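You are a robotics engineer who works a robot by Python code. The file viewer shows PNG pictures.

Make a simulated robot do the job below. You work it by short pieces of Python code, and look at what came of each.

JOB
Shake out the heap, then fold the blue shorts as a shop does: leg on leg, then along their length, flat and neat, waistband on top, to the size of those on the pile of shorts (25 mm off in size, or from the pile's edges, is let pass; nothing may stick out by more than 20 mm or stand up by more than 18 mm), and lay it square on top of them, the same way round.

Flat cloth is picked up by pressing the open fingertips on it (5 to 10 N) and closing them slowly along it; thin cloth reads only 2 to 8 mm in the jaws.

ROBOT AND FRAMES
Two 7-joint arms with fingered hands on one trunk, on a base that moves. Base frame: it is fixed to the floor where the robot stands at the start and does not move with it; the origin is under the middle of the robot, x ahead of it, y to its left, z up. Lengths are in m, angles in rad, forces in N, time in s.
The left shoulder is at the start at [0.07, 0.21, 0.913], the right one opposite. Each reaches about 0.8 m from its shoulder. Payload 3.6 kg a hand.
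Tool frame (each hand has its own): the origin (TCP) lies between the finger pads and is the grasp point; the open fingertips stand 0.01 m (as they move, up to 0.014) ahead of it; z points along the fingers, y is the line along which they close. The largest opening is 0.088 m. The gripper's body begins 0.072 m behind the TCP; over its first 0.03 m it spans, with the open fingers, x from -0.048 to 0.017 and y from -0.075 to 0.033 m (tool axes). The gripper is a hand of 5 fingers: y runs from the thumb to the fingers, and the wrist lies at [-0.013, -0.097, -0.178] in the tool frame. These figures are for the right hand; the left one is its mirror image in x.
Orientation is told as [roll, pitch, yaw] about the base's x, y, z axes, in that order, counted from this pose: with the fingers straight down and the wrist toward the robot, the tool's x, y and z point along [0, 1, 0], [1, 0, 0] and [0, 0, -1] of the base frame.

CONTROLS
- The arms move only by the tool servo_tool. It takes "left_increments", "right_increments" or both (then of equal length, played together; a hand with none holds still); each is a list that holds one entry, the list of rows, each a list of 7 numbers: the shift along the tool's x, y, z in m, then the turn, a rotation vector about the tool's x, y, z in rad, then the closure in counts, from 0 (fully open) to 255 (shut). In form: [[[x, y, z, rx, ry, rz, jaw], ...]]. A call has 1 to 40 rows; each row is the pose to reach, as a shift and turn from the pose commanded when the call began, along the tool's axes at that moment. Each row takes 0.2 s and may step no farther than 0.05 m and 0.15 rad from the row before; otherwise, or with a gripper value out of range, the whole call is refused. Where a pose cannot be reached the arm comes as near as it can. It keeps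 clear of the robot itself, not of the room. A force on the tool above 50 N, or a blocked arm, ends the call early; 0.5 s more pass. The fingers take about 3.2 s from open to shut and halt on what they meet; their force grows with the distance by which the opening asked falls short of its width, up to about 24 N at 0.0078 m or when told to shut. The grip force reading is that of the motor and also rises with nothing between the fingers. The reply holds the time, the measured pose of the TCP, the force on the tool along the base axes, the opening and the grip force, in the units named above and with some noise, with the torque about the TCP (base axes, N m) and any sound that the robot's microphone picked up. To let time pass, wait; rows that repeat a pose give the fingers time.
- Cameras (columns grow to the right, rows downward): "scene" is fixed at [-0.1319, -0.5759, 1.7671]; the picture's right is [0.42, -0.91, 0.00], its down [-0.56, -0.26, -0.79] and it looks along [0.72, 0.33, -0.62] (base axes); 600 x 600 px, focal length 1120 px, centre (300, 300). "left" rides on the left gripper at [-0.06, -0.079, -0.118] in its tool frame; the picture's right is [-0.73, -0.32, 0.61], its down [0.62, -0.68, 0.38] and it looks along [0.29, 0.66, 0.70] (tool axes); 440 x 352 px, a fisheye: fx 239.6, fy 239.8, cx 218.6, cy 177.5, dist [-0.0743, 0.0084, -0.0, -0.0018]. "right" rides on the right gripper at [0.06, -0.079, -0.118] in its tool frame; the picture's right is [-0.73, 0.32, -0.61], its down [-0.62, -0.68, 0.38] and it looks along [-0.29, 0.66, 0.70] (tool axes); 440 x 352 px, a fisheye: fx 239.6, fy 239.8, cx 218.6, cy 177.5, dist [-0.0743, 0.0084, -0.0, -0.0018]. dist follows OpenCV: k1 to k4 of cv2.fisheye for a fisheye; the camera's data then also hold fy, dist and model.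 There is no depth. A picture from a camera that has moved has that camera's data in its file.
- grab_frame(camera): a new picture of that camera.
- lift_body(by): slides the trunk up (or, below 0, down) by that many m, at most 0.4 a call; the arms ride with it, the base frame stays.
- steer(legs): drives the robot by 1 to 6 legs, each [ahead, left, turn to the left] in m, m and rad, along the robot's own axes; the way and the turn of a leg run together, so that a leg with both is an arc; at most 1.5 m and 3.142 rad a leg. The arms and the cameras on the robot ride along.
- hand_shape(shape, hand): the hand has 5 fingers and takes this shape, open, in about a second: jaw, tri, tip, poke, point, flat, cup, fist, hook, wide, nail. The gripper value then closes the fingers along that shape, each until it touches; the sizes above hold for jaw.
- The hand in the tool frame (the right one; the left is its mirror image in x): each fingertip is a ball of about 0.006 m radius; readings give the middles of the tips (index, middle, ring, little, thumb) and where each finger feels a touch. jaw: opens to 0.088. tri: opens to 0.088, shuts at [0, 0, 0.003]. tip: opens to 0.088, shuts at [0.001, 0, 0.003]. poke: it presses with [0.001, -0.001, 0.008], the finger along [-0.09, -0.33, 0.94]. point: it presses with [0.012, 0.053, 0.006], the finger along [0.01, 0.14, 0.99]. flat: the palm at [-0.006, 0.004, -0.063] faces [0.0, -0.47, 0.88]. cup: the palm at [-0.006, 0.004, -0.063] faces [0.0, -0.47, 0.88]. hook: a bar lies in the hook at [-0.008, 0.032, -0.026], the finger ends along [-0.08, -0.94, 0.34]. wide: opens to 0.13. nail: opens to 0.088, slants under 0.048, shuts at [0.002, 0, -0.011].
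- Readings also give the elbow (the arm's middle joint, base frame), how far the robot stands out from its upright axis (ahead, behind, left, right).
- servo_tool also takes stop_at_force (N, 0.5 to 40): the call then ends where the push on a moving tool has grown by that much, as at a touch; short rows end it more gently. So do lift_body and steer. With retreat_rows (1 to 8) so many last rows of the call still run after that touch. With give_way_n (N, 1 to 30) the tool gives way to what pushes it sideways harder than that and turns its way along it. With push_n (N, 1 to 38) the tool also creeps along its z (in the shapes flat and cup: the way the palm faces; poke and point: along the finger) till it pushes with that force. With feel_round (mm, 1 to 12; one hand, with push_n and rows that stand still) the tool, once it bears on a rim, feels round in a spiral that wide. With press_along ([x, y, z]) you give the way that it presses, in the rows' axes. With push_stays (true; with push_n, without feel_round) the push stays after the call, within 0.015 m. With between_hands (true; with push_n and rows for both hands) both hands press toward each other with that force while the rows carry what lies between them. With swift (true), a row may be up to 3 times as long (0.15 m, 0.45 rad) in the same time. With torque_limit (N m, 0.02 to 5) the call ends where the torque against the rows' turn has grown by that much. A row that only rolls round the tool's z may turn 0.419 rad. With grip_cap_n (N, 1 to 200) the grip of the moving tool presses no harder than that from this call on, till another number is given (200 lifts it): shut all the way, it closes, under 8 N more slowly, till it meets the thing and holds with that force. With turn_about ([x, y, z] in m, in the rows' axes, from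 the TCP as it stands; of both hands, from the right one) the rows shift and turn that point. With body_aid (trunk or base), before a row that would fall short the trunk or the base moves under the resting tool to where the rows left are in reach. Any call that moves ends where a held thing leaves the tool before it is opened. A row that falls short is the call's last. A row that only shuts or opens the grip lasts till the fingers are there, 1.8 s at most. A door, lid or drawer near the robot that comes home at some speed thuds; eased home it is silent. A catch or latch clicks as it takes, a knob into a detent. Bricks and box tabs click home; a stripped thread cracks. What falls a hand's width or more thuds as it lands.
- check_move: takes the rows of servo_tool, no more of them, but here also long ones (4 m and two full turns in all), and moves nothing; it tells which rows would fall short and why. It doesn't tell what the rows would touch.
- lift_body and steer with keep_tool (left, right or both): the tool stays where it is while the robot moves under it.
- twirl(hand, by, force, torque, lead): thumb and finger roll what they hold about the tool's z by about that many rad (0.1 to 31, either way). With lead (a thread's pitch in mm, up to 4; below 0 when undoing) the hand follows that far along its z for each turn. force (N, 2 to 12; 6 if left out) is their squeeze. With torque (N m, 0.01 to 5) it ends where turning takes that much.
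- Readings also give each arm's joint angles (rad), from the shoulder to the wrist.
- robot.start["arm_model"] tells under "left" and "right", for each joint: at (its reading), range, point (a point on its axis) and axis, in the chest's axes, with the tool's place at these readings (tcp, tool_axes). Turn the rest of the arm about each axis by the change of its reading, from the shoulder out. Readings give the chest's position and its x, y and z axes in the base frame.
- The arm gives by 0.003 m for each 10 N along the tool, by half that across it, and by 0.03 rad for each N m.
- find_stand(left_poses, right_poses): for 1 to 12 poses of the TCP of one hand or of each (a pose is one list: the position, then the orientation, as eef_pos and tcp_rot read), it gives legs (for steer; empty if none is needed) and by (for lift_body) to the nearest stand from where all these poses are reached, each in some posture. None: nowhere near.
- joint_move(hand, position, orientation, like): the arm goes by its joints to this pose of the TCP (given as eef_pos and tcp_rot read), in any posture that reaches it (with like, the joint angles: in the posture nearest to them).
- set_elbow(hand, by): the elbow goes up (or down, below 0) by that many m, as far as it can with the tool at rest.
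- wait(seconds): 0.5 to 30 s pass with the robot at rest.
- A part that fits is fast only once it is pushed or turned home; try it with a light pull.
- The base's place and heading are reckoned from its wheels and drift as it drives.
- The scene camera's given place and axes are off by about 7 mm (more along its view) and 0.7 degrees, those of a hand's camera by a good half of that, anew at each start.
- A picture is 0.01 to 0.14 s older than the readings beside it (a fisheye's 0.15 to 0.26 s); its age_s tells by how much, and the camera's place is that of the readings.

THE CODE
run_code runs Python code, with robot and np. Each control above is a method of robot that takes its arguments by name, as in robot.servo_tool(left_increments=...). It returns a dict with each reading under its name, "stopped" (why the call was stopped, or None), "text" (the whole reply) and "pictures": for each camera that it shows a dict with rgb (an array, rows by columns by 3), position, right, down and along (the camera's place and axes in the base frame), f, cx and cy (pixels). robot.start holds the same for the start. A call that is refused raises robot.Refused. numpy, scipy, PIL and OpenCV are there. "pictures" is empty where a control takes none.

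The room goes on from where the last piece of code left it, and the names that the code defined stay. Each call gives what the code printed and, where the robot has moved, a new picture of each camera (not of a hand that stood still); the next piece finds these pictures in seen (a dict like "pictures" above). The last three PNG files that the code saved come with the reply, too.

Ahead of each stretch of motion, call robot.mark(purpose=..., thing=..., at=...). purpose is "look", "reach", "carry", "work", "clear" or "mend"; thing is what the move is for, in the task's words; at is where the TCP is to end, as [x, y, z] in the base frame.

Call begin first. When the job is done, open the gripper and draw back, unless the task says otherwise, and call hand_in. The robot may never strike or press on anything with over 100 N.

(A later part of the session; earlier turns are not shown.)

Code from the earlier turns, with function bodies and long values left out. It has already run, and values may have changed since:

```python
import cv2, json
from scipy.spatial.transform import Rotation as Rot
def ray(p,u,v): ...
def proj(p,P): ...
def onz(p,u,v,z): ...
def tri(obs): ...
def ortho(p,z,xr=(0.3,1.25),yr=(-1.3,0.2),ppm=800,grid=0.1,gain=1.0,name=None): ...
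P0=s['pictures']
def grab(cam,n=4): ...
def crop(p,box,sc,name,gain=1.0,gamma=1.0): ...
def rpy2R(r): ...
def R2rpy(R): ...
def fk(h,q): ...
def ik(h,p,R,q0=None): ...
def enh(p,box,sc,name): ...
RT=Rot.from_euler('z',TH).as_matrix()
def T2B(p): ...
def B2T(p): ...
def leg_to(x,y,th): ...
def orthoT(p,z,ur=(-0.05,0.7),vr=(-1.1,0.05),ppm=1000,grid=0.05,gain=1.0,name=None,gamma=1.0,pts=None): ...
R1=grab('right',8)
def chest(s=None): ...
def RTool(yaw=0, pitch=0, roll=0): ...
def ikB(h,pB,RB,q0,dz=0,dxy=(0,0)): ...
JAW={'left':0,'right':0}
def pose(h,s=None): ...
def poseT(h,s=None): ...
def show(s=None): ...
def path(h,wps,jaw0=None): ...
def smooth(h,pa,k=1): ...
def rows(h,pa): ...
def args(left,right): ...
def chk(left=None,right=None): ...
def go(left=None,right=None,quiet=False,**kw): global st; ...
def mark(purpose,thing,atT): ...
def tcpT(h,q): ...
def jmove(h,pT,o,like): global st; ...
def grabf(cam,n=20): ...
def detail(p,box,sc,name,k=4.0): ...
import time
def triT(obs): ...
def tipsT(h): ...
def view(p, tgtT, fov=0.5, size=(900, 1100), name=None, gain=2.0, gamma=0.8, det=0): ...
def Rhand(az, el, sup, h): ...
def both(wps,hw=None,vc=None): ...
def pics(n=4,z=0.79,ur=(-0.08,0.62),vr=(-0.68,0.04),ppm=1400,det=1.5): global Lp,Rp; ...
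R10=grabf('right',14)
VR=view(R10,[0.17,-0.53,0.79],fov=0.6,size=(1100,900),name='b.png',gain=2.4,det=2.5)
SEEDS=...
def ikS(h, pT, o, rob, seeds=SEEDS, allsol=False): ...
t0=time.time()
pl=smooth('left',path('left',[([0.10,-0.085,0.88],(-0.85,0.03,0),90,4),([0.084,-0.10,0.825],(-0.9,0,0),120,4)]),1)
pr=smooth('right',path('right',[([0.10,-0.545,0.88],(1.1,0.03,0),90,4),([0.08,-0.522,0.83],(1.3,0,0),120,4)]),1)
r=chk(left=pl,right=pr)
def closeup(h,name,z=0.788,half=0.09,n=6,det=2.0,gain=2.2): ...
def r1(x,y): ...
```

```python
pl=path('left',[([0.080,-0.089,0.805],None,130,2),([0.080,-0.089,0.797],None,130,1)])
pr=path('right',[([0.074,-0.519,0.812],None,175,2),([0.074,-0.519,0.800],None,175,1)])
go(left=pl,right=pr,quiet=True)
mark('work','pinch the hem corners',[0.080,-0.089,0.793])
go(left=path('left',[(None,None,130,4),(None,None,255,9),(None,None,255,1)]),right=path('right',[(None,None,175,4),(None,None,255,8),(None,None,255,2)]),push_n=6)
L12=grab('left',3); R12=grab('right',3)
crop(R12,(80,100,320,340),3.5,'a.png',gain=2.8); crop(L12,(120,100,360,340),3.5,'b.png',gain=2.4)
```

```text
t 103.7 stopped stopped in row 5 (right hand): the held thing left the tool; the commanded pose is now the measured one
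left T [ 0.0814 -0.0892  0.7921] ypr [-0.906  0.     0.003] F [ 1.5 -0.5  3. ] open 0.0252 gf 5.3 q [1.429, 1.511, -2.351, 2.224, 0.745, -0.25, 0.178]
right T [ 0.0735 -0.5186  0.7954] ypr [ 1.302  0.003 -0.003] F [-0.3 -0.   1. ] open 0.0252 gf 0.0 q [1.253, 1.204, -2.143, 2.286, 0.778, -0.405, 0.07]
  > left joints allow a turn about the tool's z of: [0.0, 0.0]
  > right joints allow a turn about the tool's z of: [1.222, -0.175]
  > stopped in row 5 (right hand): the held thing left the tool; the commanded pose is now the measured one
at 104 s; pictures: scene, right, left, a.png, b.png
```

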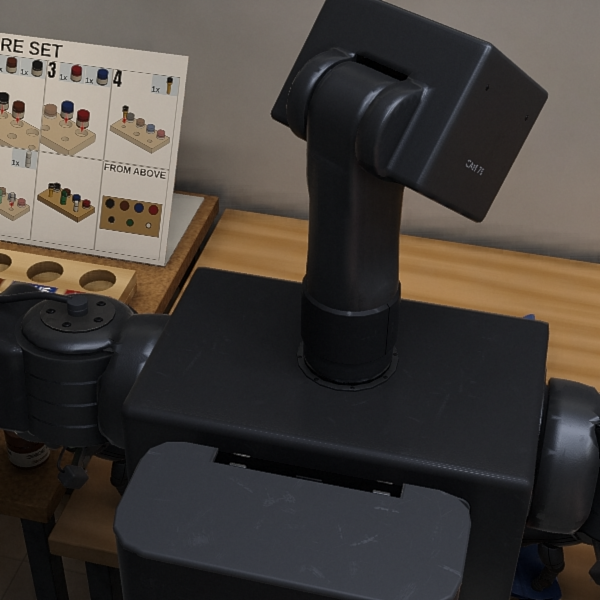

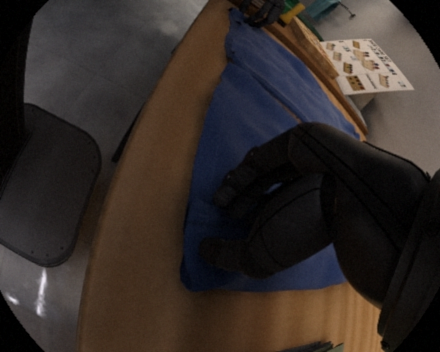

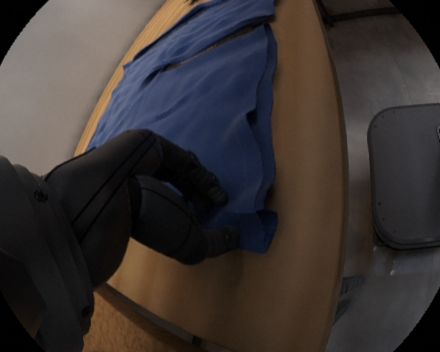

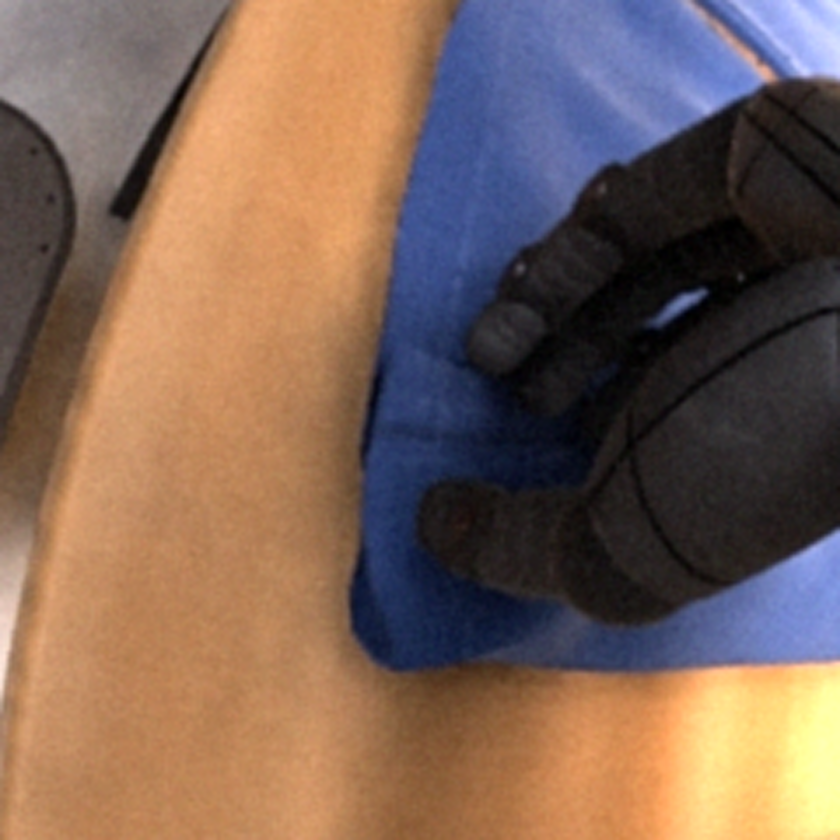

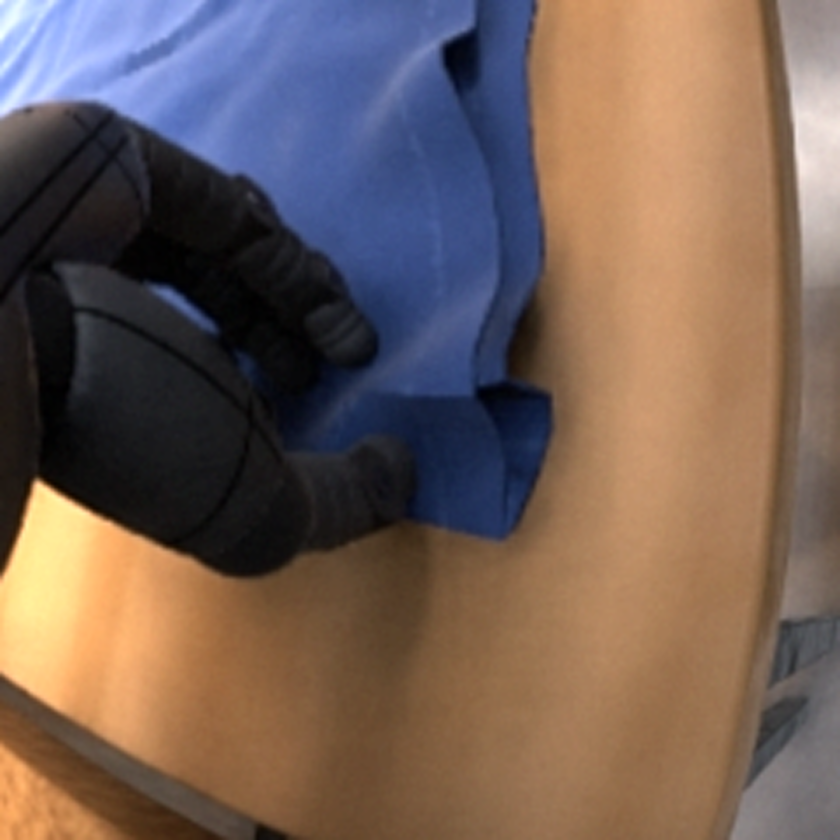

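```python
go(left=path('left',[(None,None,190,2),(None,None,255,6),(None,None,255,2)],jaw0=185),right=path('right',[(None,None,185,2),(None,None,255,6),(None,None,255,2)],jaw0=180),push_n=6)
L12=grab('left',3); R12=grab('right',3)
crop(R12,(80,100,320,340),3.5,'a.png',gain=2.8); crop(L12,(120,100,360,340),3.5,'b.png',gain=2.4)
```

```text
t 109.3 stopped stopped in row 10 (right hand): the held thing left the tool; the commanded pose is now the measured one
left T [ 0.0811 -0.0892  0.7918] ypr [-0.906  0.     0.002] F [0.6 0.3 4.1] open 0.0033 gf 24.1 q [1.426, 1.508, -2.347, 2.224, 0.74, -0.251, 0.187]
right T [ 0.0734 -0.5175  0.7925] ypr [ 1.302  0.002 -0.003] F [0.4 2.2 7.7] open 0.0 gf 0.1 q [1.239, 1.199, -2.136, 2.278, 0.768, -0.4, 0.075]
  > left joints allow a turn about the tool's z of: [0.0, 0.0]
  > right joints allow a turn about the tool's z of: [1.222, -0.175]
  > stopped in row 10 (right hand): the held thing left the tool; the commanded pose is now the measured one
at 109 s; pictures: scene, right, left, a.png, b.png
```

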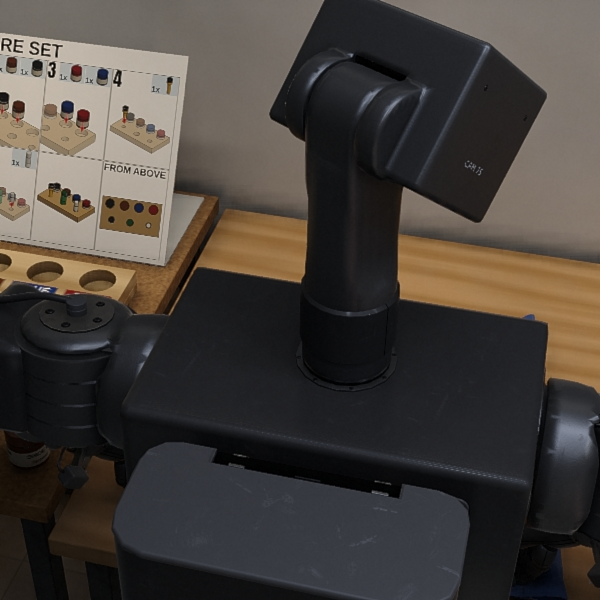

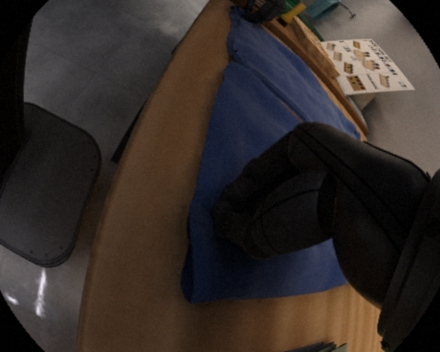

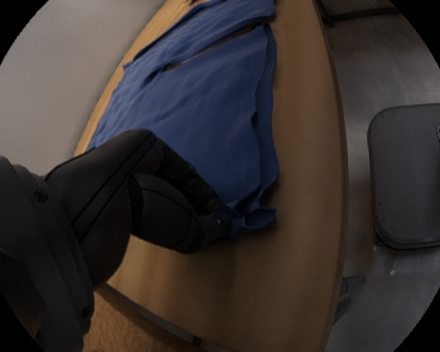

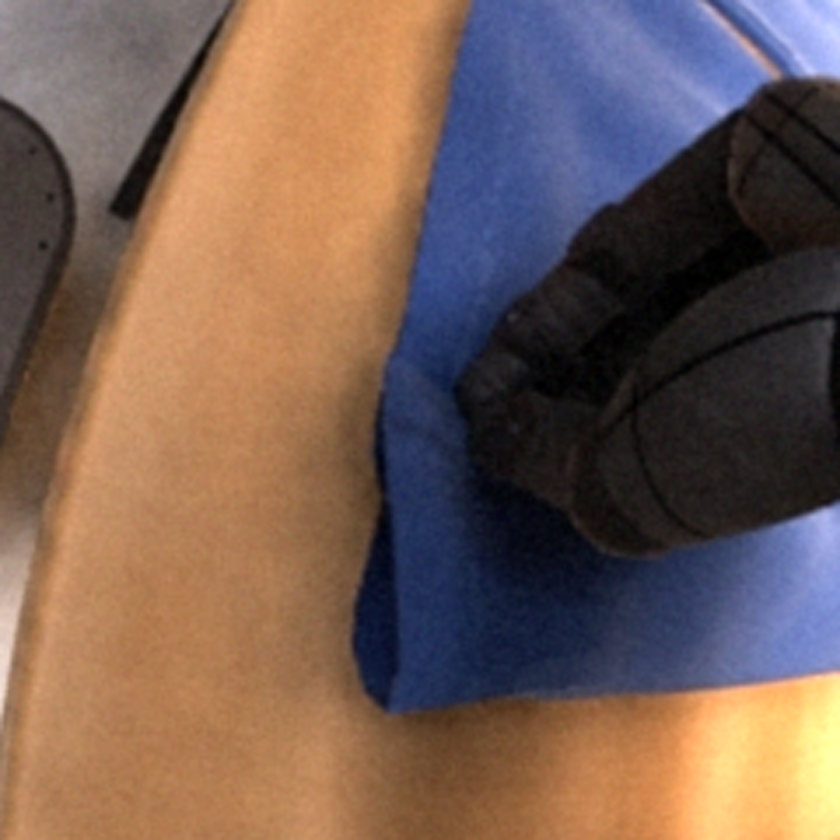

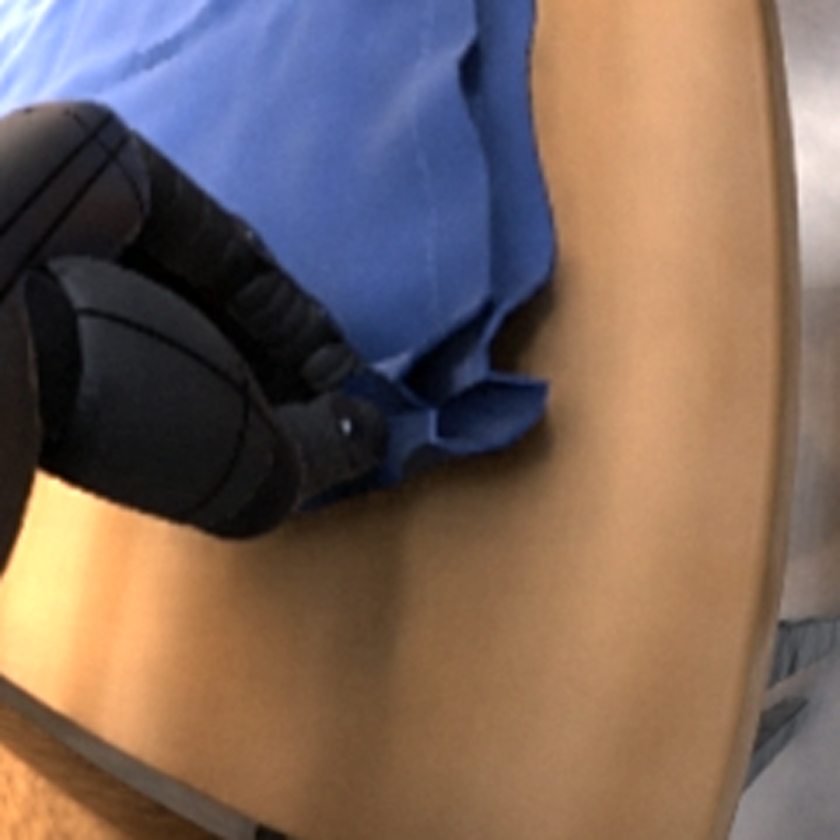

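```python
mark('work','draw the hem corners out flat',[0.082,-0.05,0.80])
pl=smooth('left',path('left',[([0.081,-0.085,0.82],None,None,2),([0.08,-0.06,0.85],None,None,3),([0.08,-0.046,0.815],None,None,4)]),1)
pr=path('right',[([0.0734,-0.520,0.7935],None,None,1),([0.074,-0.575,0.7935],None,None,8)])
go(left=pl,right=pr)
L12=grab('left',3); R12=grab('right',3)
crop(R12,(0,0,440,352),2.5,'a.png',gain=2.8); crop(L12,(0,0,440,352),2.5,'b.png',gain=2.4)
```

```text
t 111.7 stopped None
left T [ 0.0804 -0.0455  0.8143] ypr [-0.906  0.     0.   ] F [ 1.2 -0.6  0.5] open 0.0026 gf 24.6 q [1.339, 1.676, -2.15, 2.196, 1.464, -0.318, -0.581]
right T [ 0.074  -0.5751  0.7926] ypr [ 1.302  0.003 -0.003] F [0.2 2.7 3.9] open 0.0 gf 24.1 q [1.25, 1.377, -2.129, 2.222, 1.262, -0.351, -0.518]
  > left joints allow a turn about the tool's z of: [0.0, 0.0]
  > right joints allow a turn about the tool's z of: [0.0, -3.316]
at 112 s; pictures: scene, right, left, a.png, b.png
```

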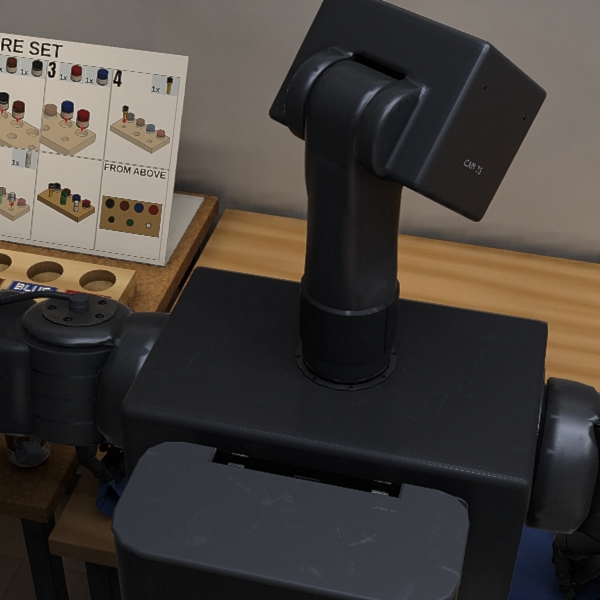

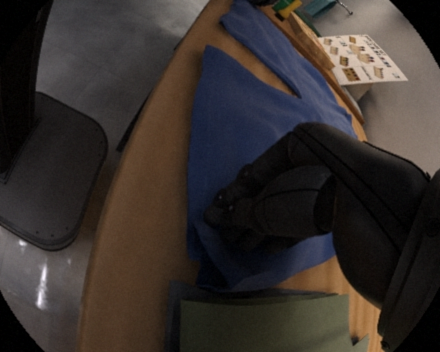

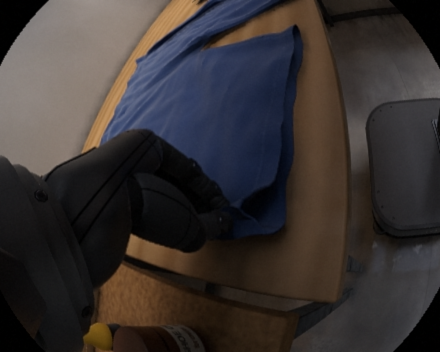

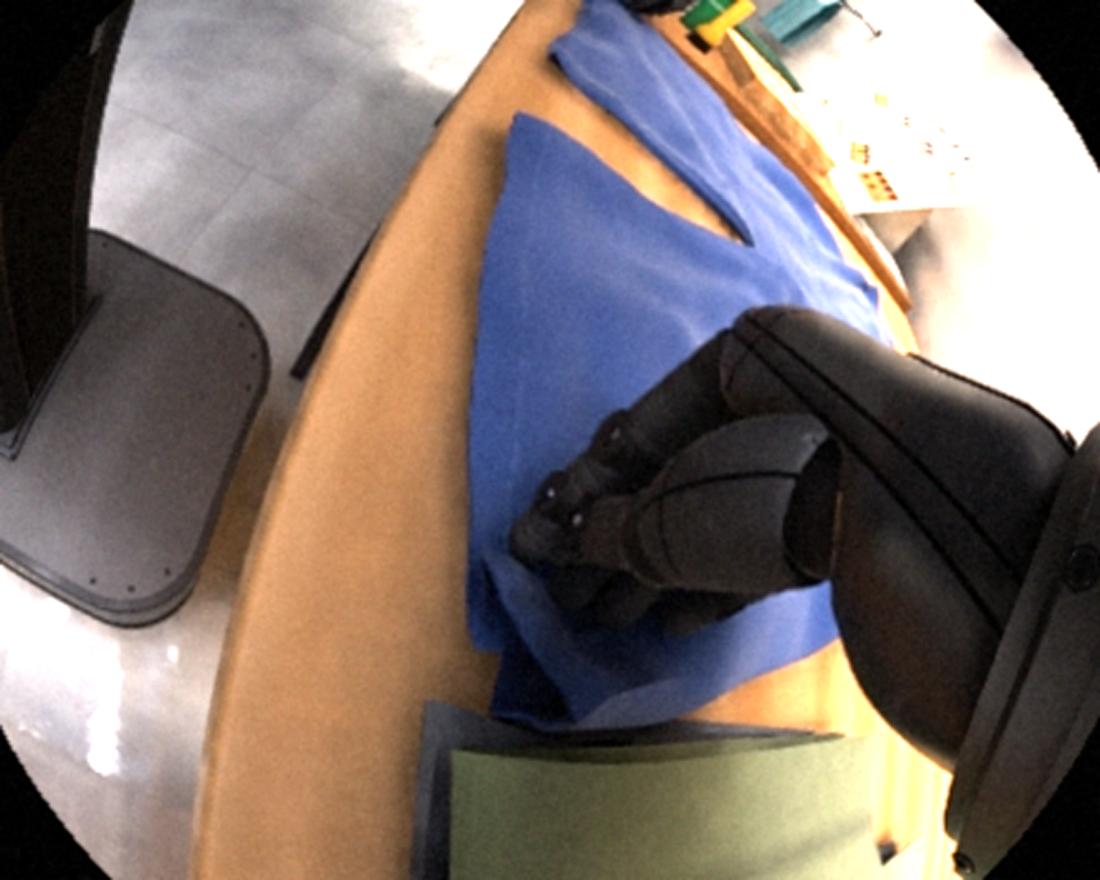

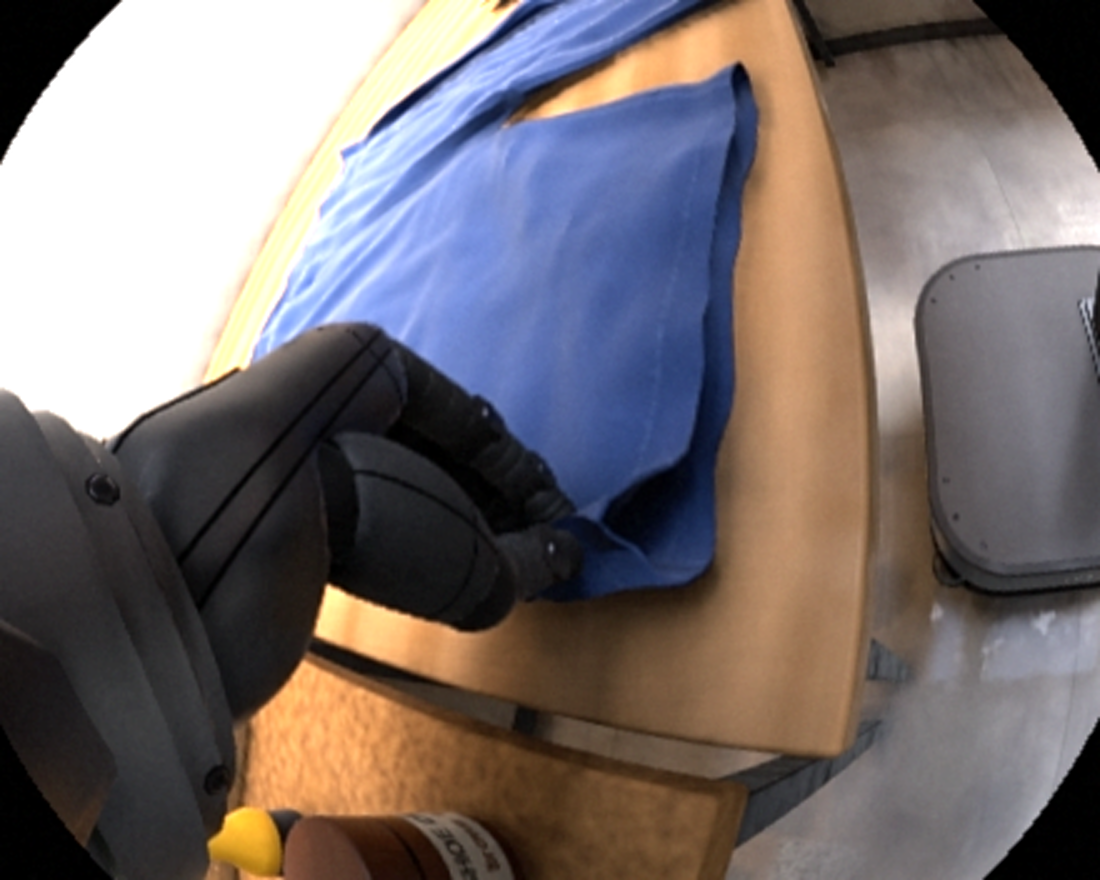

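```python
mark('clear','blue shorts',[0.12,-0.08,0.95])
pl=path('left',[([0.08,-0.046,0.803],None,None,1),(None,None,150,1)])
pr=path('right',[([0.074,-0.575,0.81],None,None,1),(None,None,150,1)])
go(left=pl,right=pr,quiet=True)
pl=smooth('left',path('left',[([0.082,-0.046,0.85],None,None,2),([0.15,-0.08,0.96],(-0.75,0.1,0),100,5)]),1)
pr=smooth('right',path('right',[([0.08,-0.575,0.86],None,None,2),([0.22,-0.60,0.96],(0.65,0.1,0),100,6)]),1)
r=chk(left=pl,right=pr)
if r['text'].startswith('every'):
    go(left=pl,right=pr); pics(8)
```

```text
every row is in reach
left fingertips at the last pose, as now bent (base frame): [[0.682, -0.063, 0.955], [0.69, -0.052, 0.955], [0.697, -0.04, 0.958], [0.707, -0.03, 0.968], [0.644, -0.033, 0.961]]
right fingertips at the last pose, as now bent (base frame): [[0.843, -0.523, 0.955], [0.854, -0.533, 0.955], [0.865, -0.542, 0.958], [0.877, -0.549, 0.968], [0.815, -0.563, 0.961]]
t 115.4 stopped None
left T [ 0.1496 -0.0794  0.9602] ypr [-0.749  0.099 -0.002] F [0.5 0.1 0.9] open 0.0522 gf 0.0 q [1.527, 1.606, -1.717, 2.361, 1.429, -0.888, 0.01]
right T [ 0.2196 -0.6     0.9604] ypr [0.648 0.099 0.002] F [-0.6  0.1  0.5] open 0.0533 gf 0.0 q [1.611, 1.344, -1.787, 2.204, 1.325, -0.892, 0.288]
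  > left joints allow a turn about the tool's z of: [1.92, -0.349]
  > right joints allow a turn about the tool's z of: [0.873, -1.92]
at 115 s; pictures: scene, right, left, a.png, b.png
```

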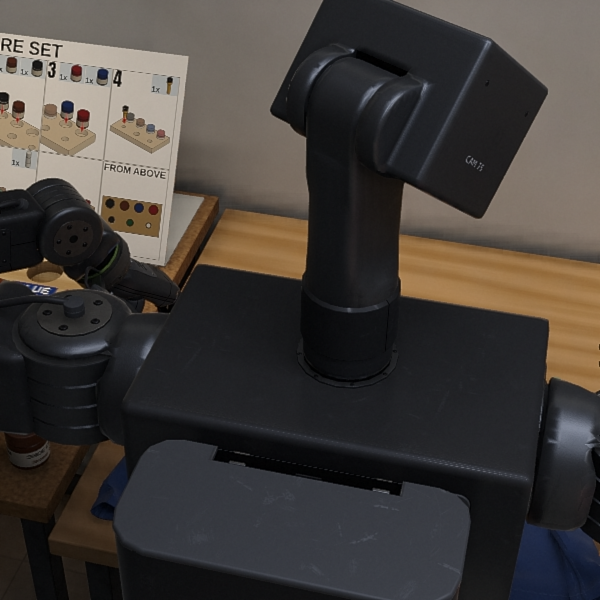

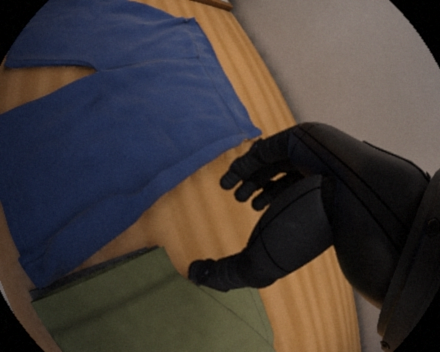

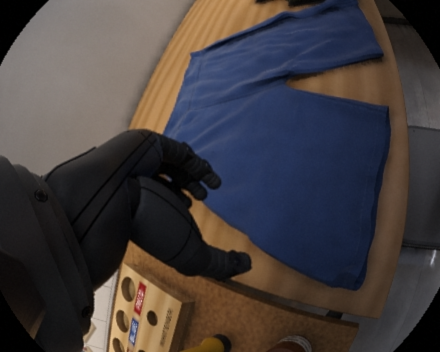

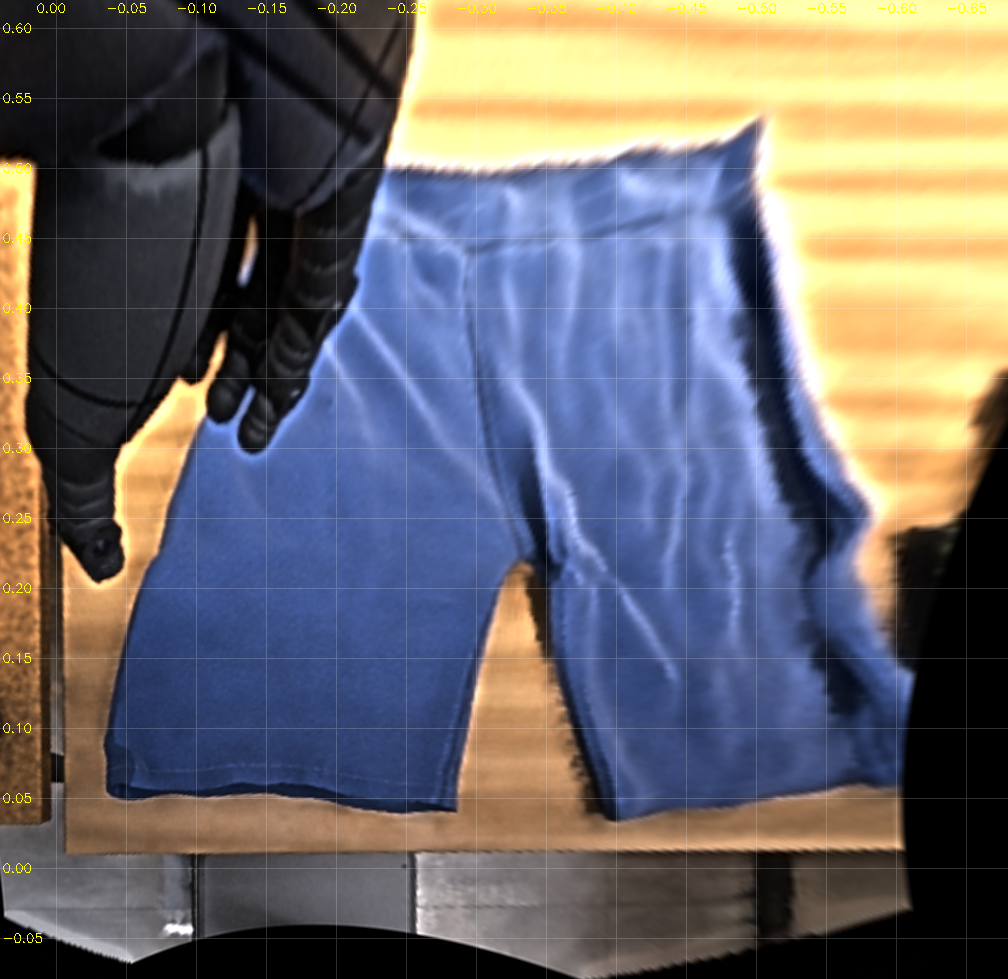

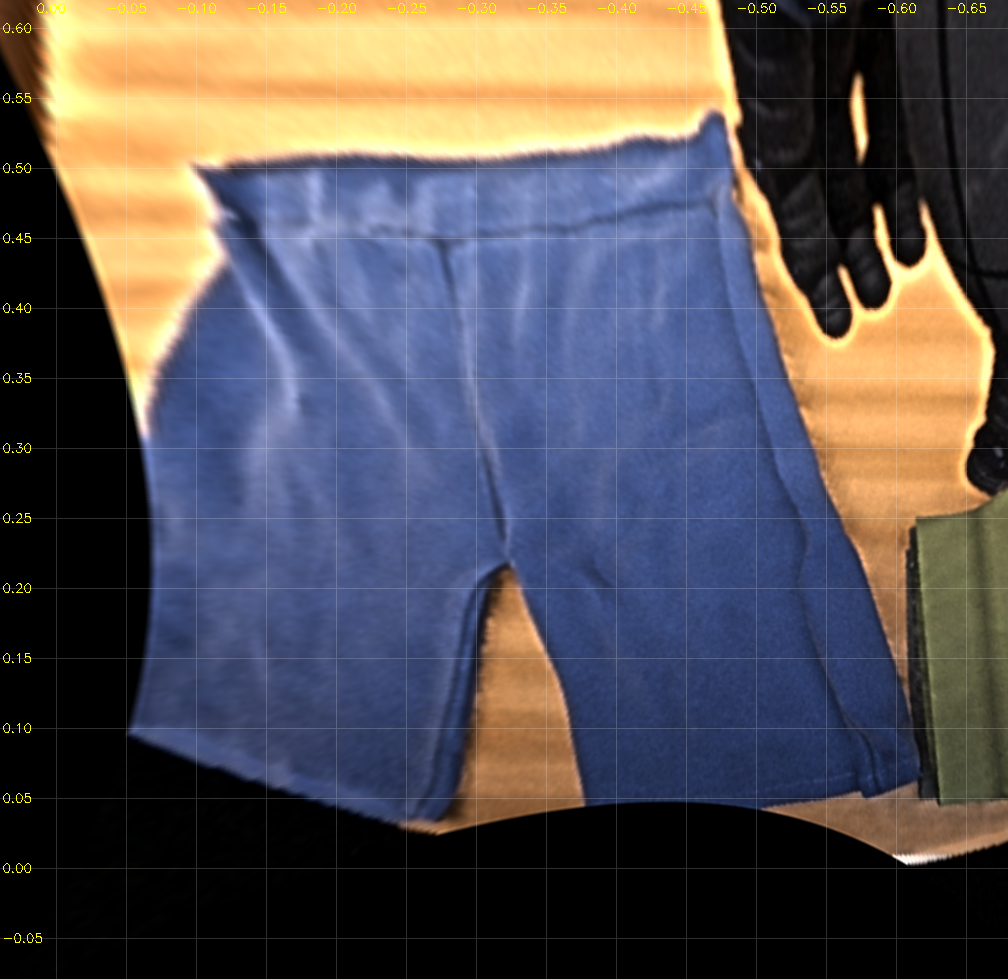

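```python
L13,R13=Lp,Rp
keys=[('left',(0.10,-0.565,0.797),(-1.2,0,0)),('left',(0.10,-0.50,0.95),(-1.3,-0.2,0)),('left',(0.10,-0.32,1.04),(-1.4,-0.4,0)),('left',(0.09,-0.14,0.97),(-1.4,-0.3,0)),('left',(0.09,-0.05,0.81),(-1.4,-0.1,0)),
      ('right',(0.49,-0.48,0.797),(0.7,0,0)),('right',(0.48,-0.305,0.965),(0.8,0,0)),('right',(0.475,-0.13,0.81),(0.8,0.05,0))]
t0=time.time()
for rob in [(-0.21,-0.358,0.0,1.19),(-0.21,-0.358,0.3,1.19),(-0.18,-0.36,0.3,1.19),(-0.18,-0.36,0.3,1.12),(-0.18,-0.40,0.45,1.15),(-0.21,-0.40,0.55,1.15),(-0.15,-0.36,0.2,1.19),(-0.17,-0.43,0.6,1.19)]:
    res=[ikS(h,p,o,rob) for h,p,o in keys]
    print(rob,[round(float(r[1]),3) for r in res],'Lelb',res[0][2].round(2),res[0][0].round(1),'Relb',res[-1][2].round(2),res[-1][0].round(1))
print(time.time()-t0)
```

```text
(-0.21, -0.358, 0.0, 1.19) [0.0, 0.0, 0.014, 0.0, 0.0, 0.004, 0.0, 0.084] Lelb [-0.02 -0.2   0.91] [ 0.4 -0.1 -1.2  1.7  0.3 -1.2  0.1] Relb [ 0.11 -0.43  1.09] [ 1.2 -0.4 -1.6  0.3  1.3 -0.5 -0. ]
(-0.21, -0.358, 0.3, 1.19) [0.0, 0.0, 0.0, 0.0, 0.0, 0.0, 0.0, 0.031] Lelb [-0.07 -0.22  0.93] [ 0.4 -0.3 -1.3  1.4  0.4 -1.2 -0.1] Relb [ 0.16 -0.38  1.09] [ 1.2 -0.2 -1.5  0.2  1.4 -0.6 -0.1]
(-0.18, -0.36, 0.3, 1.19) [0.0, 0.0, 0.0, 0.0, 0.0, 0.0, 0.0, 0.012] Lelb [-0.05 -0.21  0.92] [ 0.3 -0.3 -1.3  1.5  0.3 -1.2 -0.1] Relb [ 0.18 -0.37  1.09] [ 1.2 -0.2 -1.6  0.2  1.5 -0.6 -0.1]
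(-0.18, -0.36, 0.3, 1.12) [0.0, 0.0, 0.0, 0.0, 0.0, 0.0, 0.0, 0.0] Lelb [-0.01 -0.21  0.87] [ 0.5 -0.3 -1.4  1.7  0.4 -1.4  0.1] Relb [ 0.19 -0.38  1.03] [ 1.2 -0.2 -0.5  0.4  0.5 -1.  -0.1]
(-0.18, -0.4, 0.45, 1.15) [0.0, 0.0, 0.0, 0.0, 0.0, 0.0, 0.0, 0.0] Lelb [-0.06 -0.23  0.88] [ 0.4 -0.3 -1.4  1.7  0.4 -1.3 -0.1] Relb [ 0.21 -0.39  1.04] [ 1.1 -0.1 -0.5  0.5  0.4 -0.9 -0.1]
(-0.21, -0.4, 0.55, 1.15) [0.0, 0.0, 0.0, 0.0, 0.0, 0.0, 0.0, 0.0] Lelb [-0.09 -0.24  0.9 ] [ 0.4 -0.4 -1.4  1.5  0.5 -1.3 -0.2] Relb [ 0.2  -0.38  1.04] [ 1.1 -0.  -0.4  0.4  0.5 -0.9 -0.1]
(-0.15, -0.36, 0.2, 1.19) [0.0, 0.0, 0.025, 0.0, 0.0, 0.0, 0.0, 0.011] Lelb [-0.03 -0.2   0.91] [ 0.3 -0.2 -1.3  1.7  0.2 -1.3  0. ] Relb [ 0.19 -0.38  1.09] [ 1.2 -0.3 -1.5  0.2  1.3 -0.6 -0.1]
(-0.17, -0.43, 0.6, 1.19) [0.0, 0.0, 0.0, 0.0, 0.0, 0.0, 0.0, 0.0] Lelb [-0.1  -0.25  0.91] [ 0.3 -0.2 -1.4  1.6  0.5 -1.3 -0.3] Relb [ 0.22 -0.41  1.04] [ 1.   0.  -0.5  0.6  0.4 -0.9  0.1]
5.97833251953125
at 115 s; pictures: none, as the robot has not moved
```

```python
pl=smooth('left',path('left',[([0.14,-0.30,0.92],(-1.05,0.0,0),120,6),([0.105,-0.53,0.87],(-1.2,0,0),130,6),([0.105,-0.555,0.835],(-1.2,0,0),130,2)]),1)
pr=smooth('right',path('right',[([0.44,-0.51,0.90],(0.5,0.0,0),120,7),([0.48,-0.485,0.85],(0.5,0,0),120,3)]),1)
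r=chk(left=pl,right=pr)
if r['text'].startswith('every'):
    mark('reach','right side seam of the blue shorts',[0.105,-0.56,0.80])
    go(left=pl,right=pr); L14=closeup('left','a.png',z=0.795); R14=closeup('right','b.png',z=0.795)
```

```text
every row is in reach
left fingertips at the last pose, as now bent (base frame): [[0.724, -0.552, 0.832], [0.737, -0.545, 0.832], [0.748, -0.538, 0.835], [0.759, -0.533, 0.845], [0.693, -0.494, 0.833]]
right fingertips at the last pose, as now bent (base frame): [[1.088, -0.357, 0.847], [1.097, -0.368, 0.847], [1.106, -0.379, 0.851], [1.116, -0.387, 0.861], [1.04, -0.404, 0.847]]
t 119.5 stopped None
left T [ 0.1049 -0.5552  0.8353] ypr [-1.197 -0.003  0.007] F [0.5 0.2 0.5] open 0.0433 gf 0.2 q [1.157, -0.007, -1.806, 1.775, 0.641, -0.962, 0.831]
right T [ 0.4803 -0.4848  0.8502] ypr [ 0.499 -0.002  0.   ] F [-0.1  0.3  0.5] open 0.0466 gf 0.1 q [1.328, 0.387, -1.691, 0.885, 1.497, -0.616, 0.042]
  > left joints allow a turn about the tool's z of: [0.524, -0.873]
  > right joints allow a turn about the tool's z of: [0.0, 0.0]
at 119 s; pictures: scene, right, left, a.png, b.png
```

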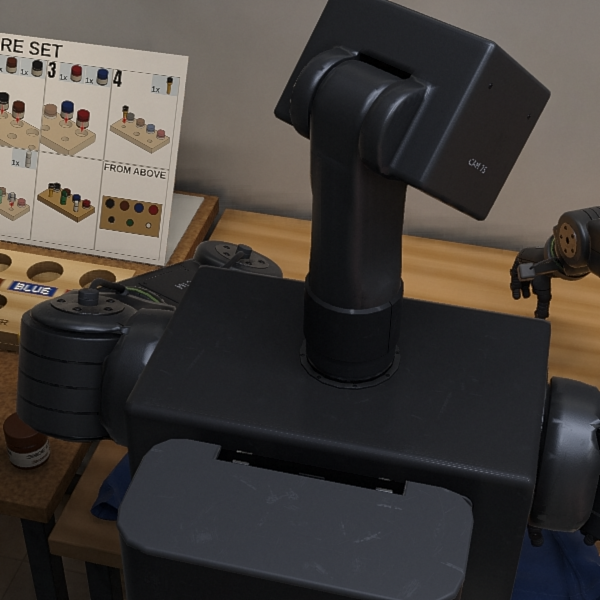

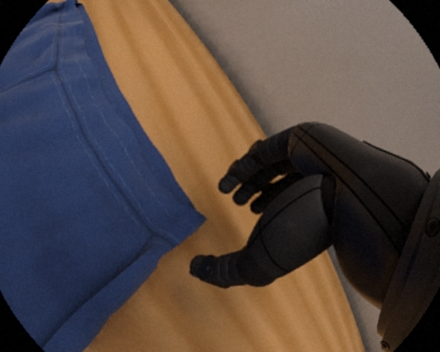

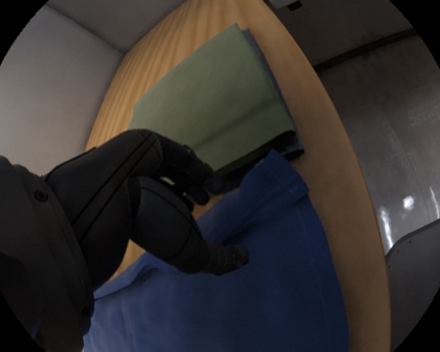

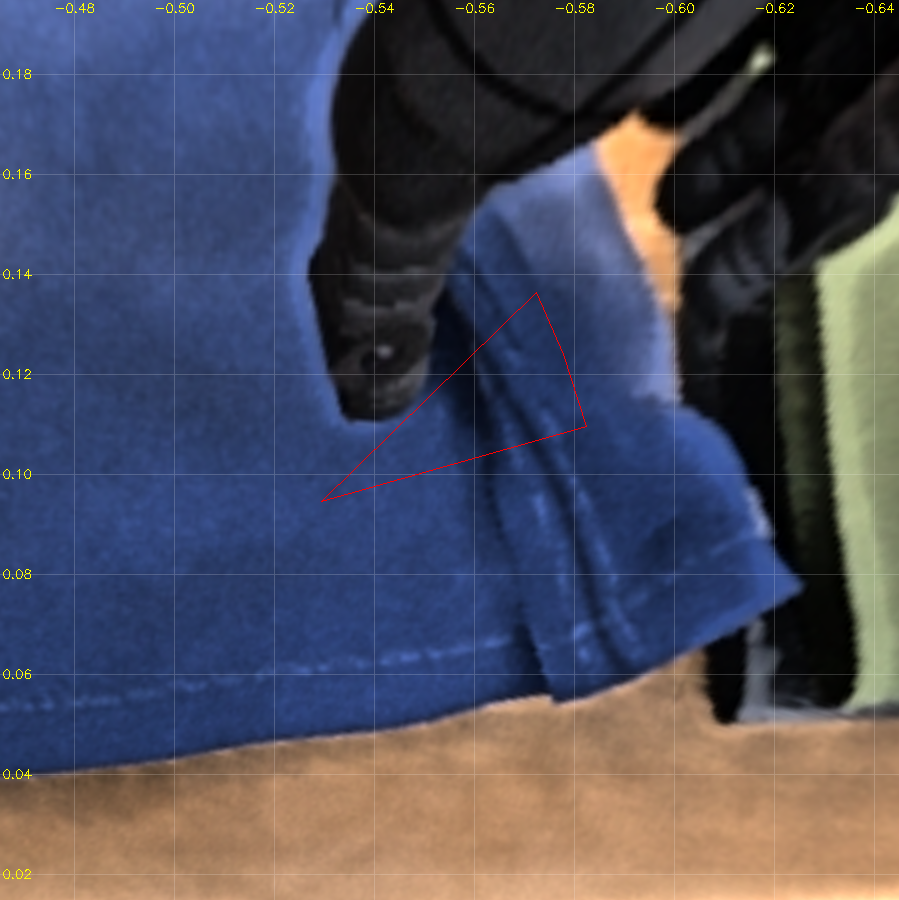

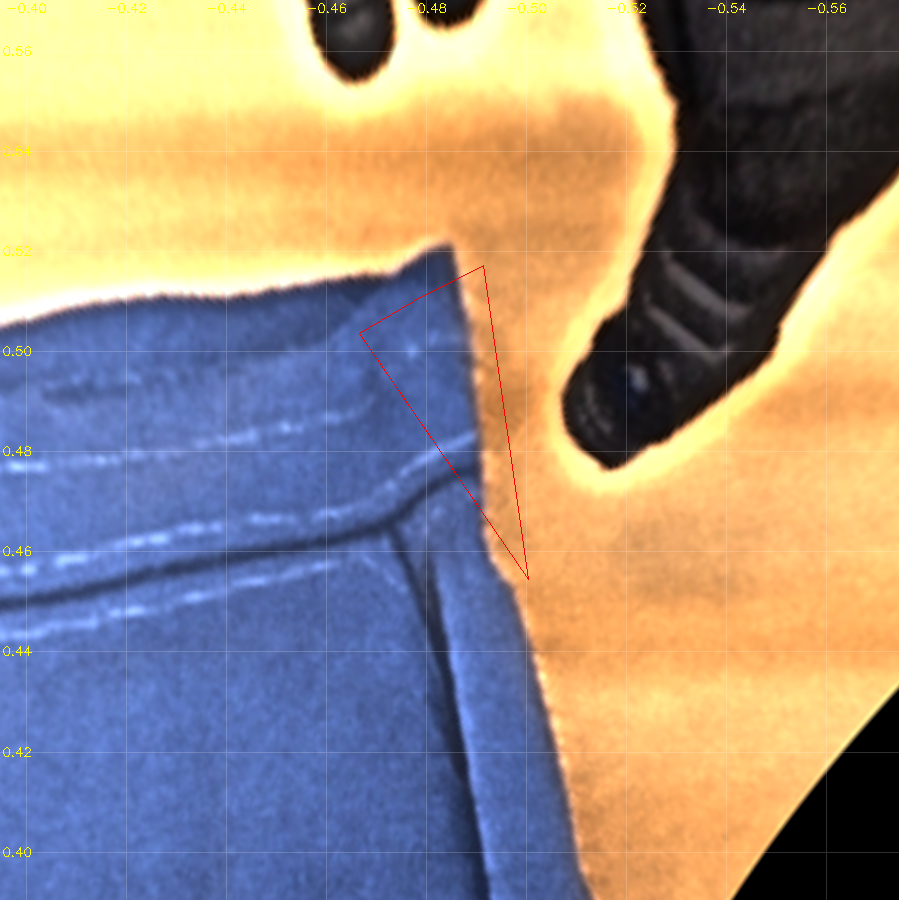

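```python
pl=path('left',[([0.095,-0.569,0.815],None,140,2),([0.095,-0.569,0.797],None,140,2)])
pr=path('right',[([0.478,-0.481,0.82],(0.65,0,0),130,2),([0.478,-0.481,0.797],None,130,2)])
pl+=[(pl[-1][0],pl[-1][1],j) for j in np.linspace(155,255,8)]+[(pl[-1][0],pl[-1][1],255)]*2
pr+=[(pr[-1][0],pr[-1][1],j) for j in np.linspace(145,255,8)]+[(pr[-1][0],pr[-1][1],255)]*2
r=chk(left=pl,right=pr)
if r['text'].startswith('every'):
    mark('work','pinch the right side seam',[0.095,-0.569,0.797])
    go(left=pl,right=pr)
    L12=grab('left',3); R12=grab('right',3)
    crop(R12,(80,100,320,340),3.5,'a.png',gain=2.4); crop(L12,(120,100,360,340),3.5,'b.png',gain=2.8)
```

```text
every row is in reach
left fingertips at the last pose, as now bent (base frame): [[0.714, -0.563, 0.794], [0.726, -0.556, 0.794], [0.738, -0.549, 0.797], [0.748, -0.544, 0.807], [0.689, -0.514, 0.795]]
right fingertips at the last pose, as now bent (base frame): [[1.078, -0.354, 0.794], [1.089, -0.362, 0.794], [1.1, -0.372, 0.797], [1.11, -0.38, 0.807], [1.043, -0.401, 0.794]]
t 122.8 stopped stopped in row 10 (left hand): the held thing left the tool; the commanded pose is now the measured one
left T [ 0.0949 -0.5685  0.7964] ypr [-1.199  0.     0.005] F [ 0.7 -0.2  1. ] open 0.0107 gf 8.5 q [0.955, -0.033, -1.745, 1.663, 0.534, -0.977, 0.705]
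right T [ 0.4777 -0.481   0.7971] ypr [ 0.655  0.005 -0.003] F [0.  0.  0.7] open 0.0104 gf 0.1 q [1.189, 0.253, -1.538, 0.576, 1.721, -0.627, -0.497]
  > left joints allow a turn about the tool's z of: [1.571, -0.698]
  > right joints allow a turn about the tool's z of: [0.0, 0.0]
  > stopped in row 10 (left hand): the held thing left the tool; the commanded pose is now the measured one
at 123 s; pictures: scene, right, left, a.png, b.png
```

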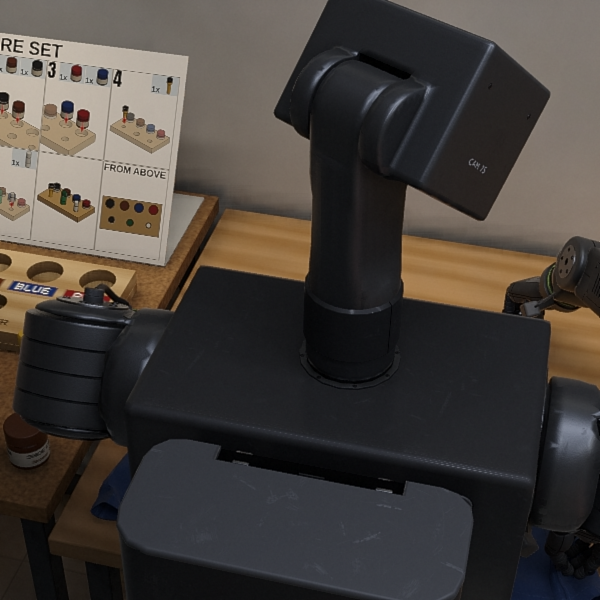

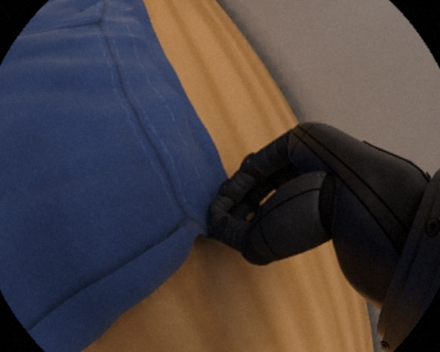

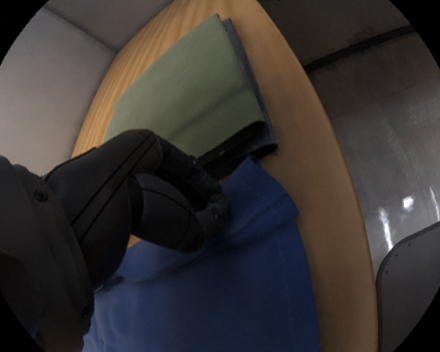

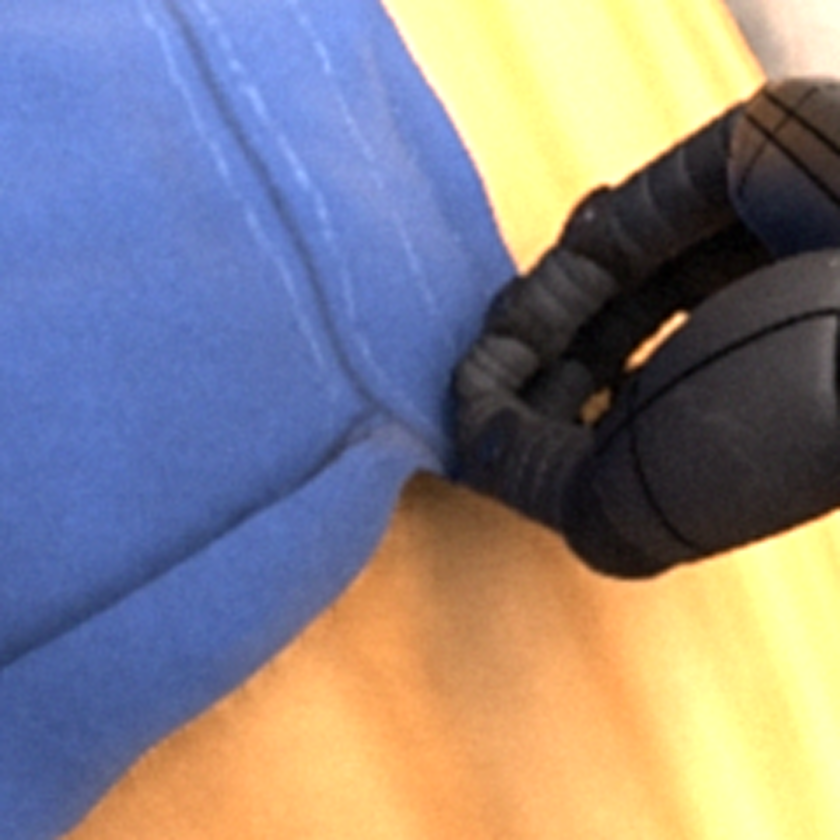

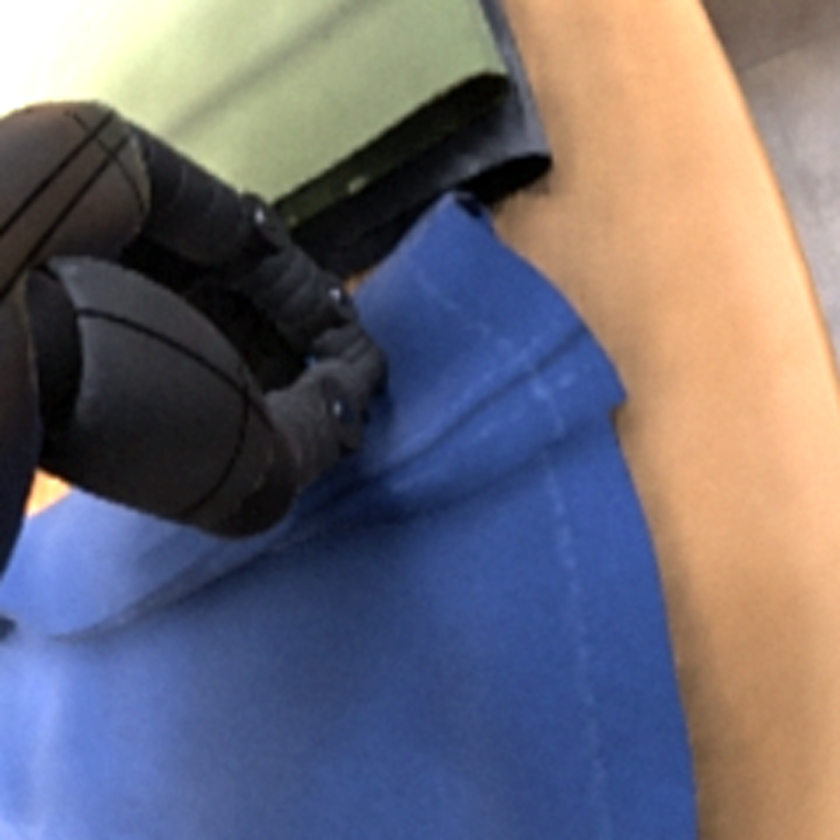

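```python
JAW['left']=225; JAW['right']=225
mark('mend','right side seam of the blue shorts',[0.09,-0.55,0.815])
pl=path('left',[([0.095,-0.566,0.7925],None,None,1),([0.092,-0.535,0.7925],None,None,4),([0.092,-0.535,0.812],None,None,1),([0.09,-0.55,0.82],(-1.25,-0.08,0),110,3)])
pr=path('right',[([0.478,-0.481,0.812],None,None,1),([0.476,-0.487,0.82],(0.65,-0.06,0),110,4)])
go(left=pl,right=pr)
L14=closeup('left','a.png',z=0.792); R14=closeup('right','b.png',z=0.788)
```

```text
t 125.4 stopped None
left T [ 0.0904 -0.5498  0.82  ] ypr [-1.251 -0.079  0.003] F [0.7 0.3 0. ] open 0.0474 gf 0.1 q [0.967, 0.075, -1.723, 1.82, 0.497, -0.951, 0.688]
right T [ 0.4754 -0.4868  0.82  ] ypr [ 0.653 -0.058 -0.003] F [-0.7  0.3  0.5] open 0.0485 gf 0.1 q [1.213, 0.384, -1.56, 0.801, 1.651, -0.569, -0.363]
  > left joints allow a turn about the tool's z of: [1.92, -0.524]
  > right joints allow a turn about the tool's z of: [0.0, 0.0]
at 125 s; pictures: scene, right, left, a.png, b.png
```

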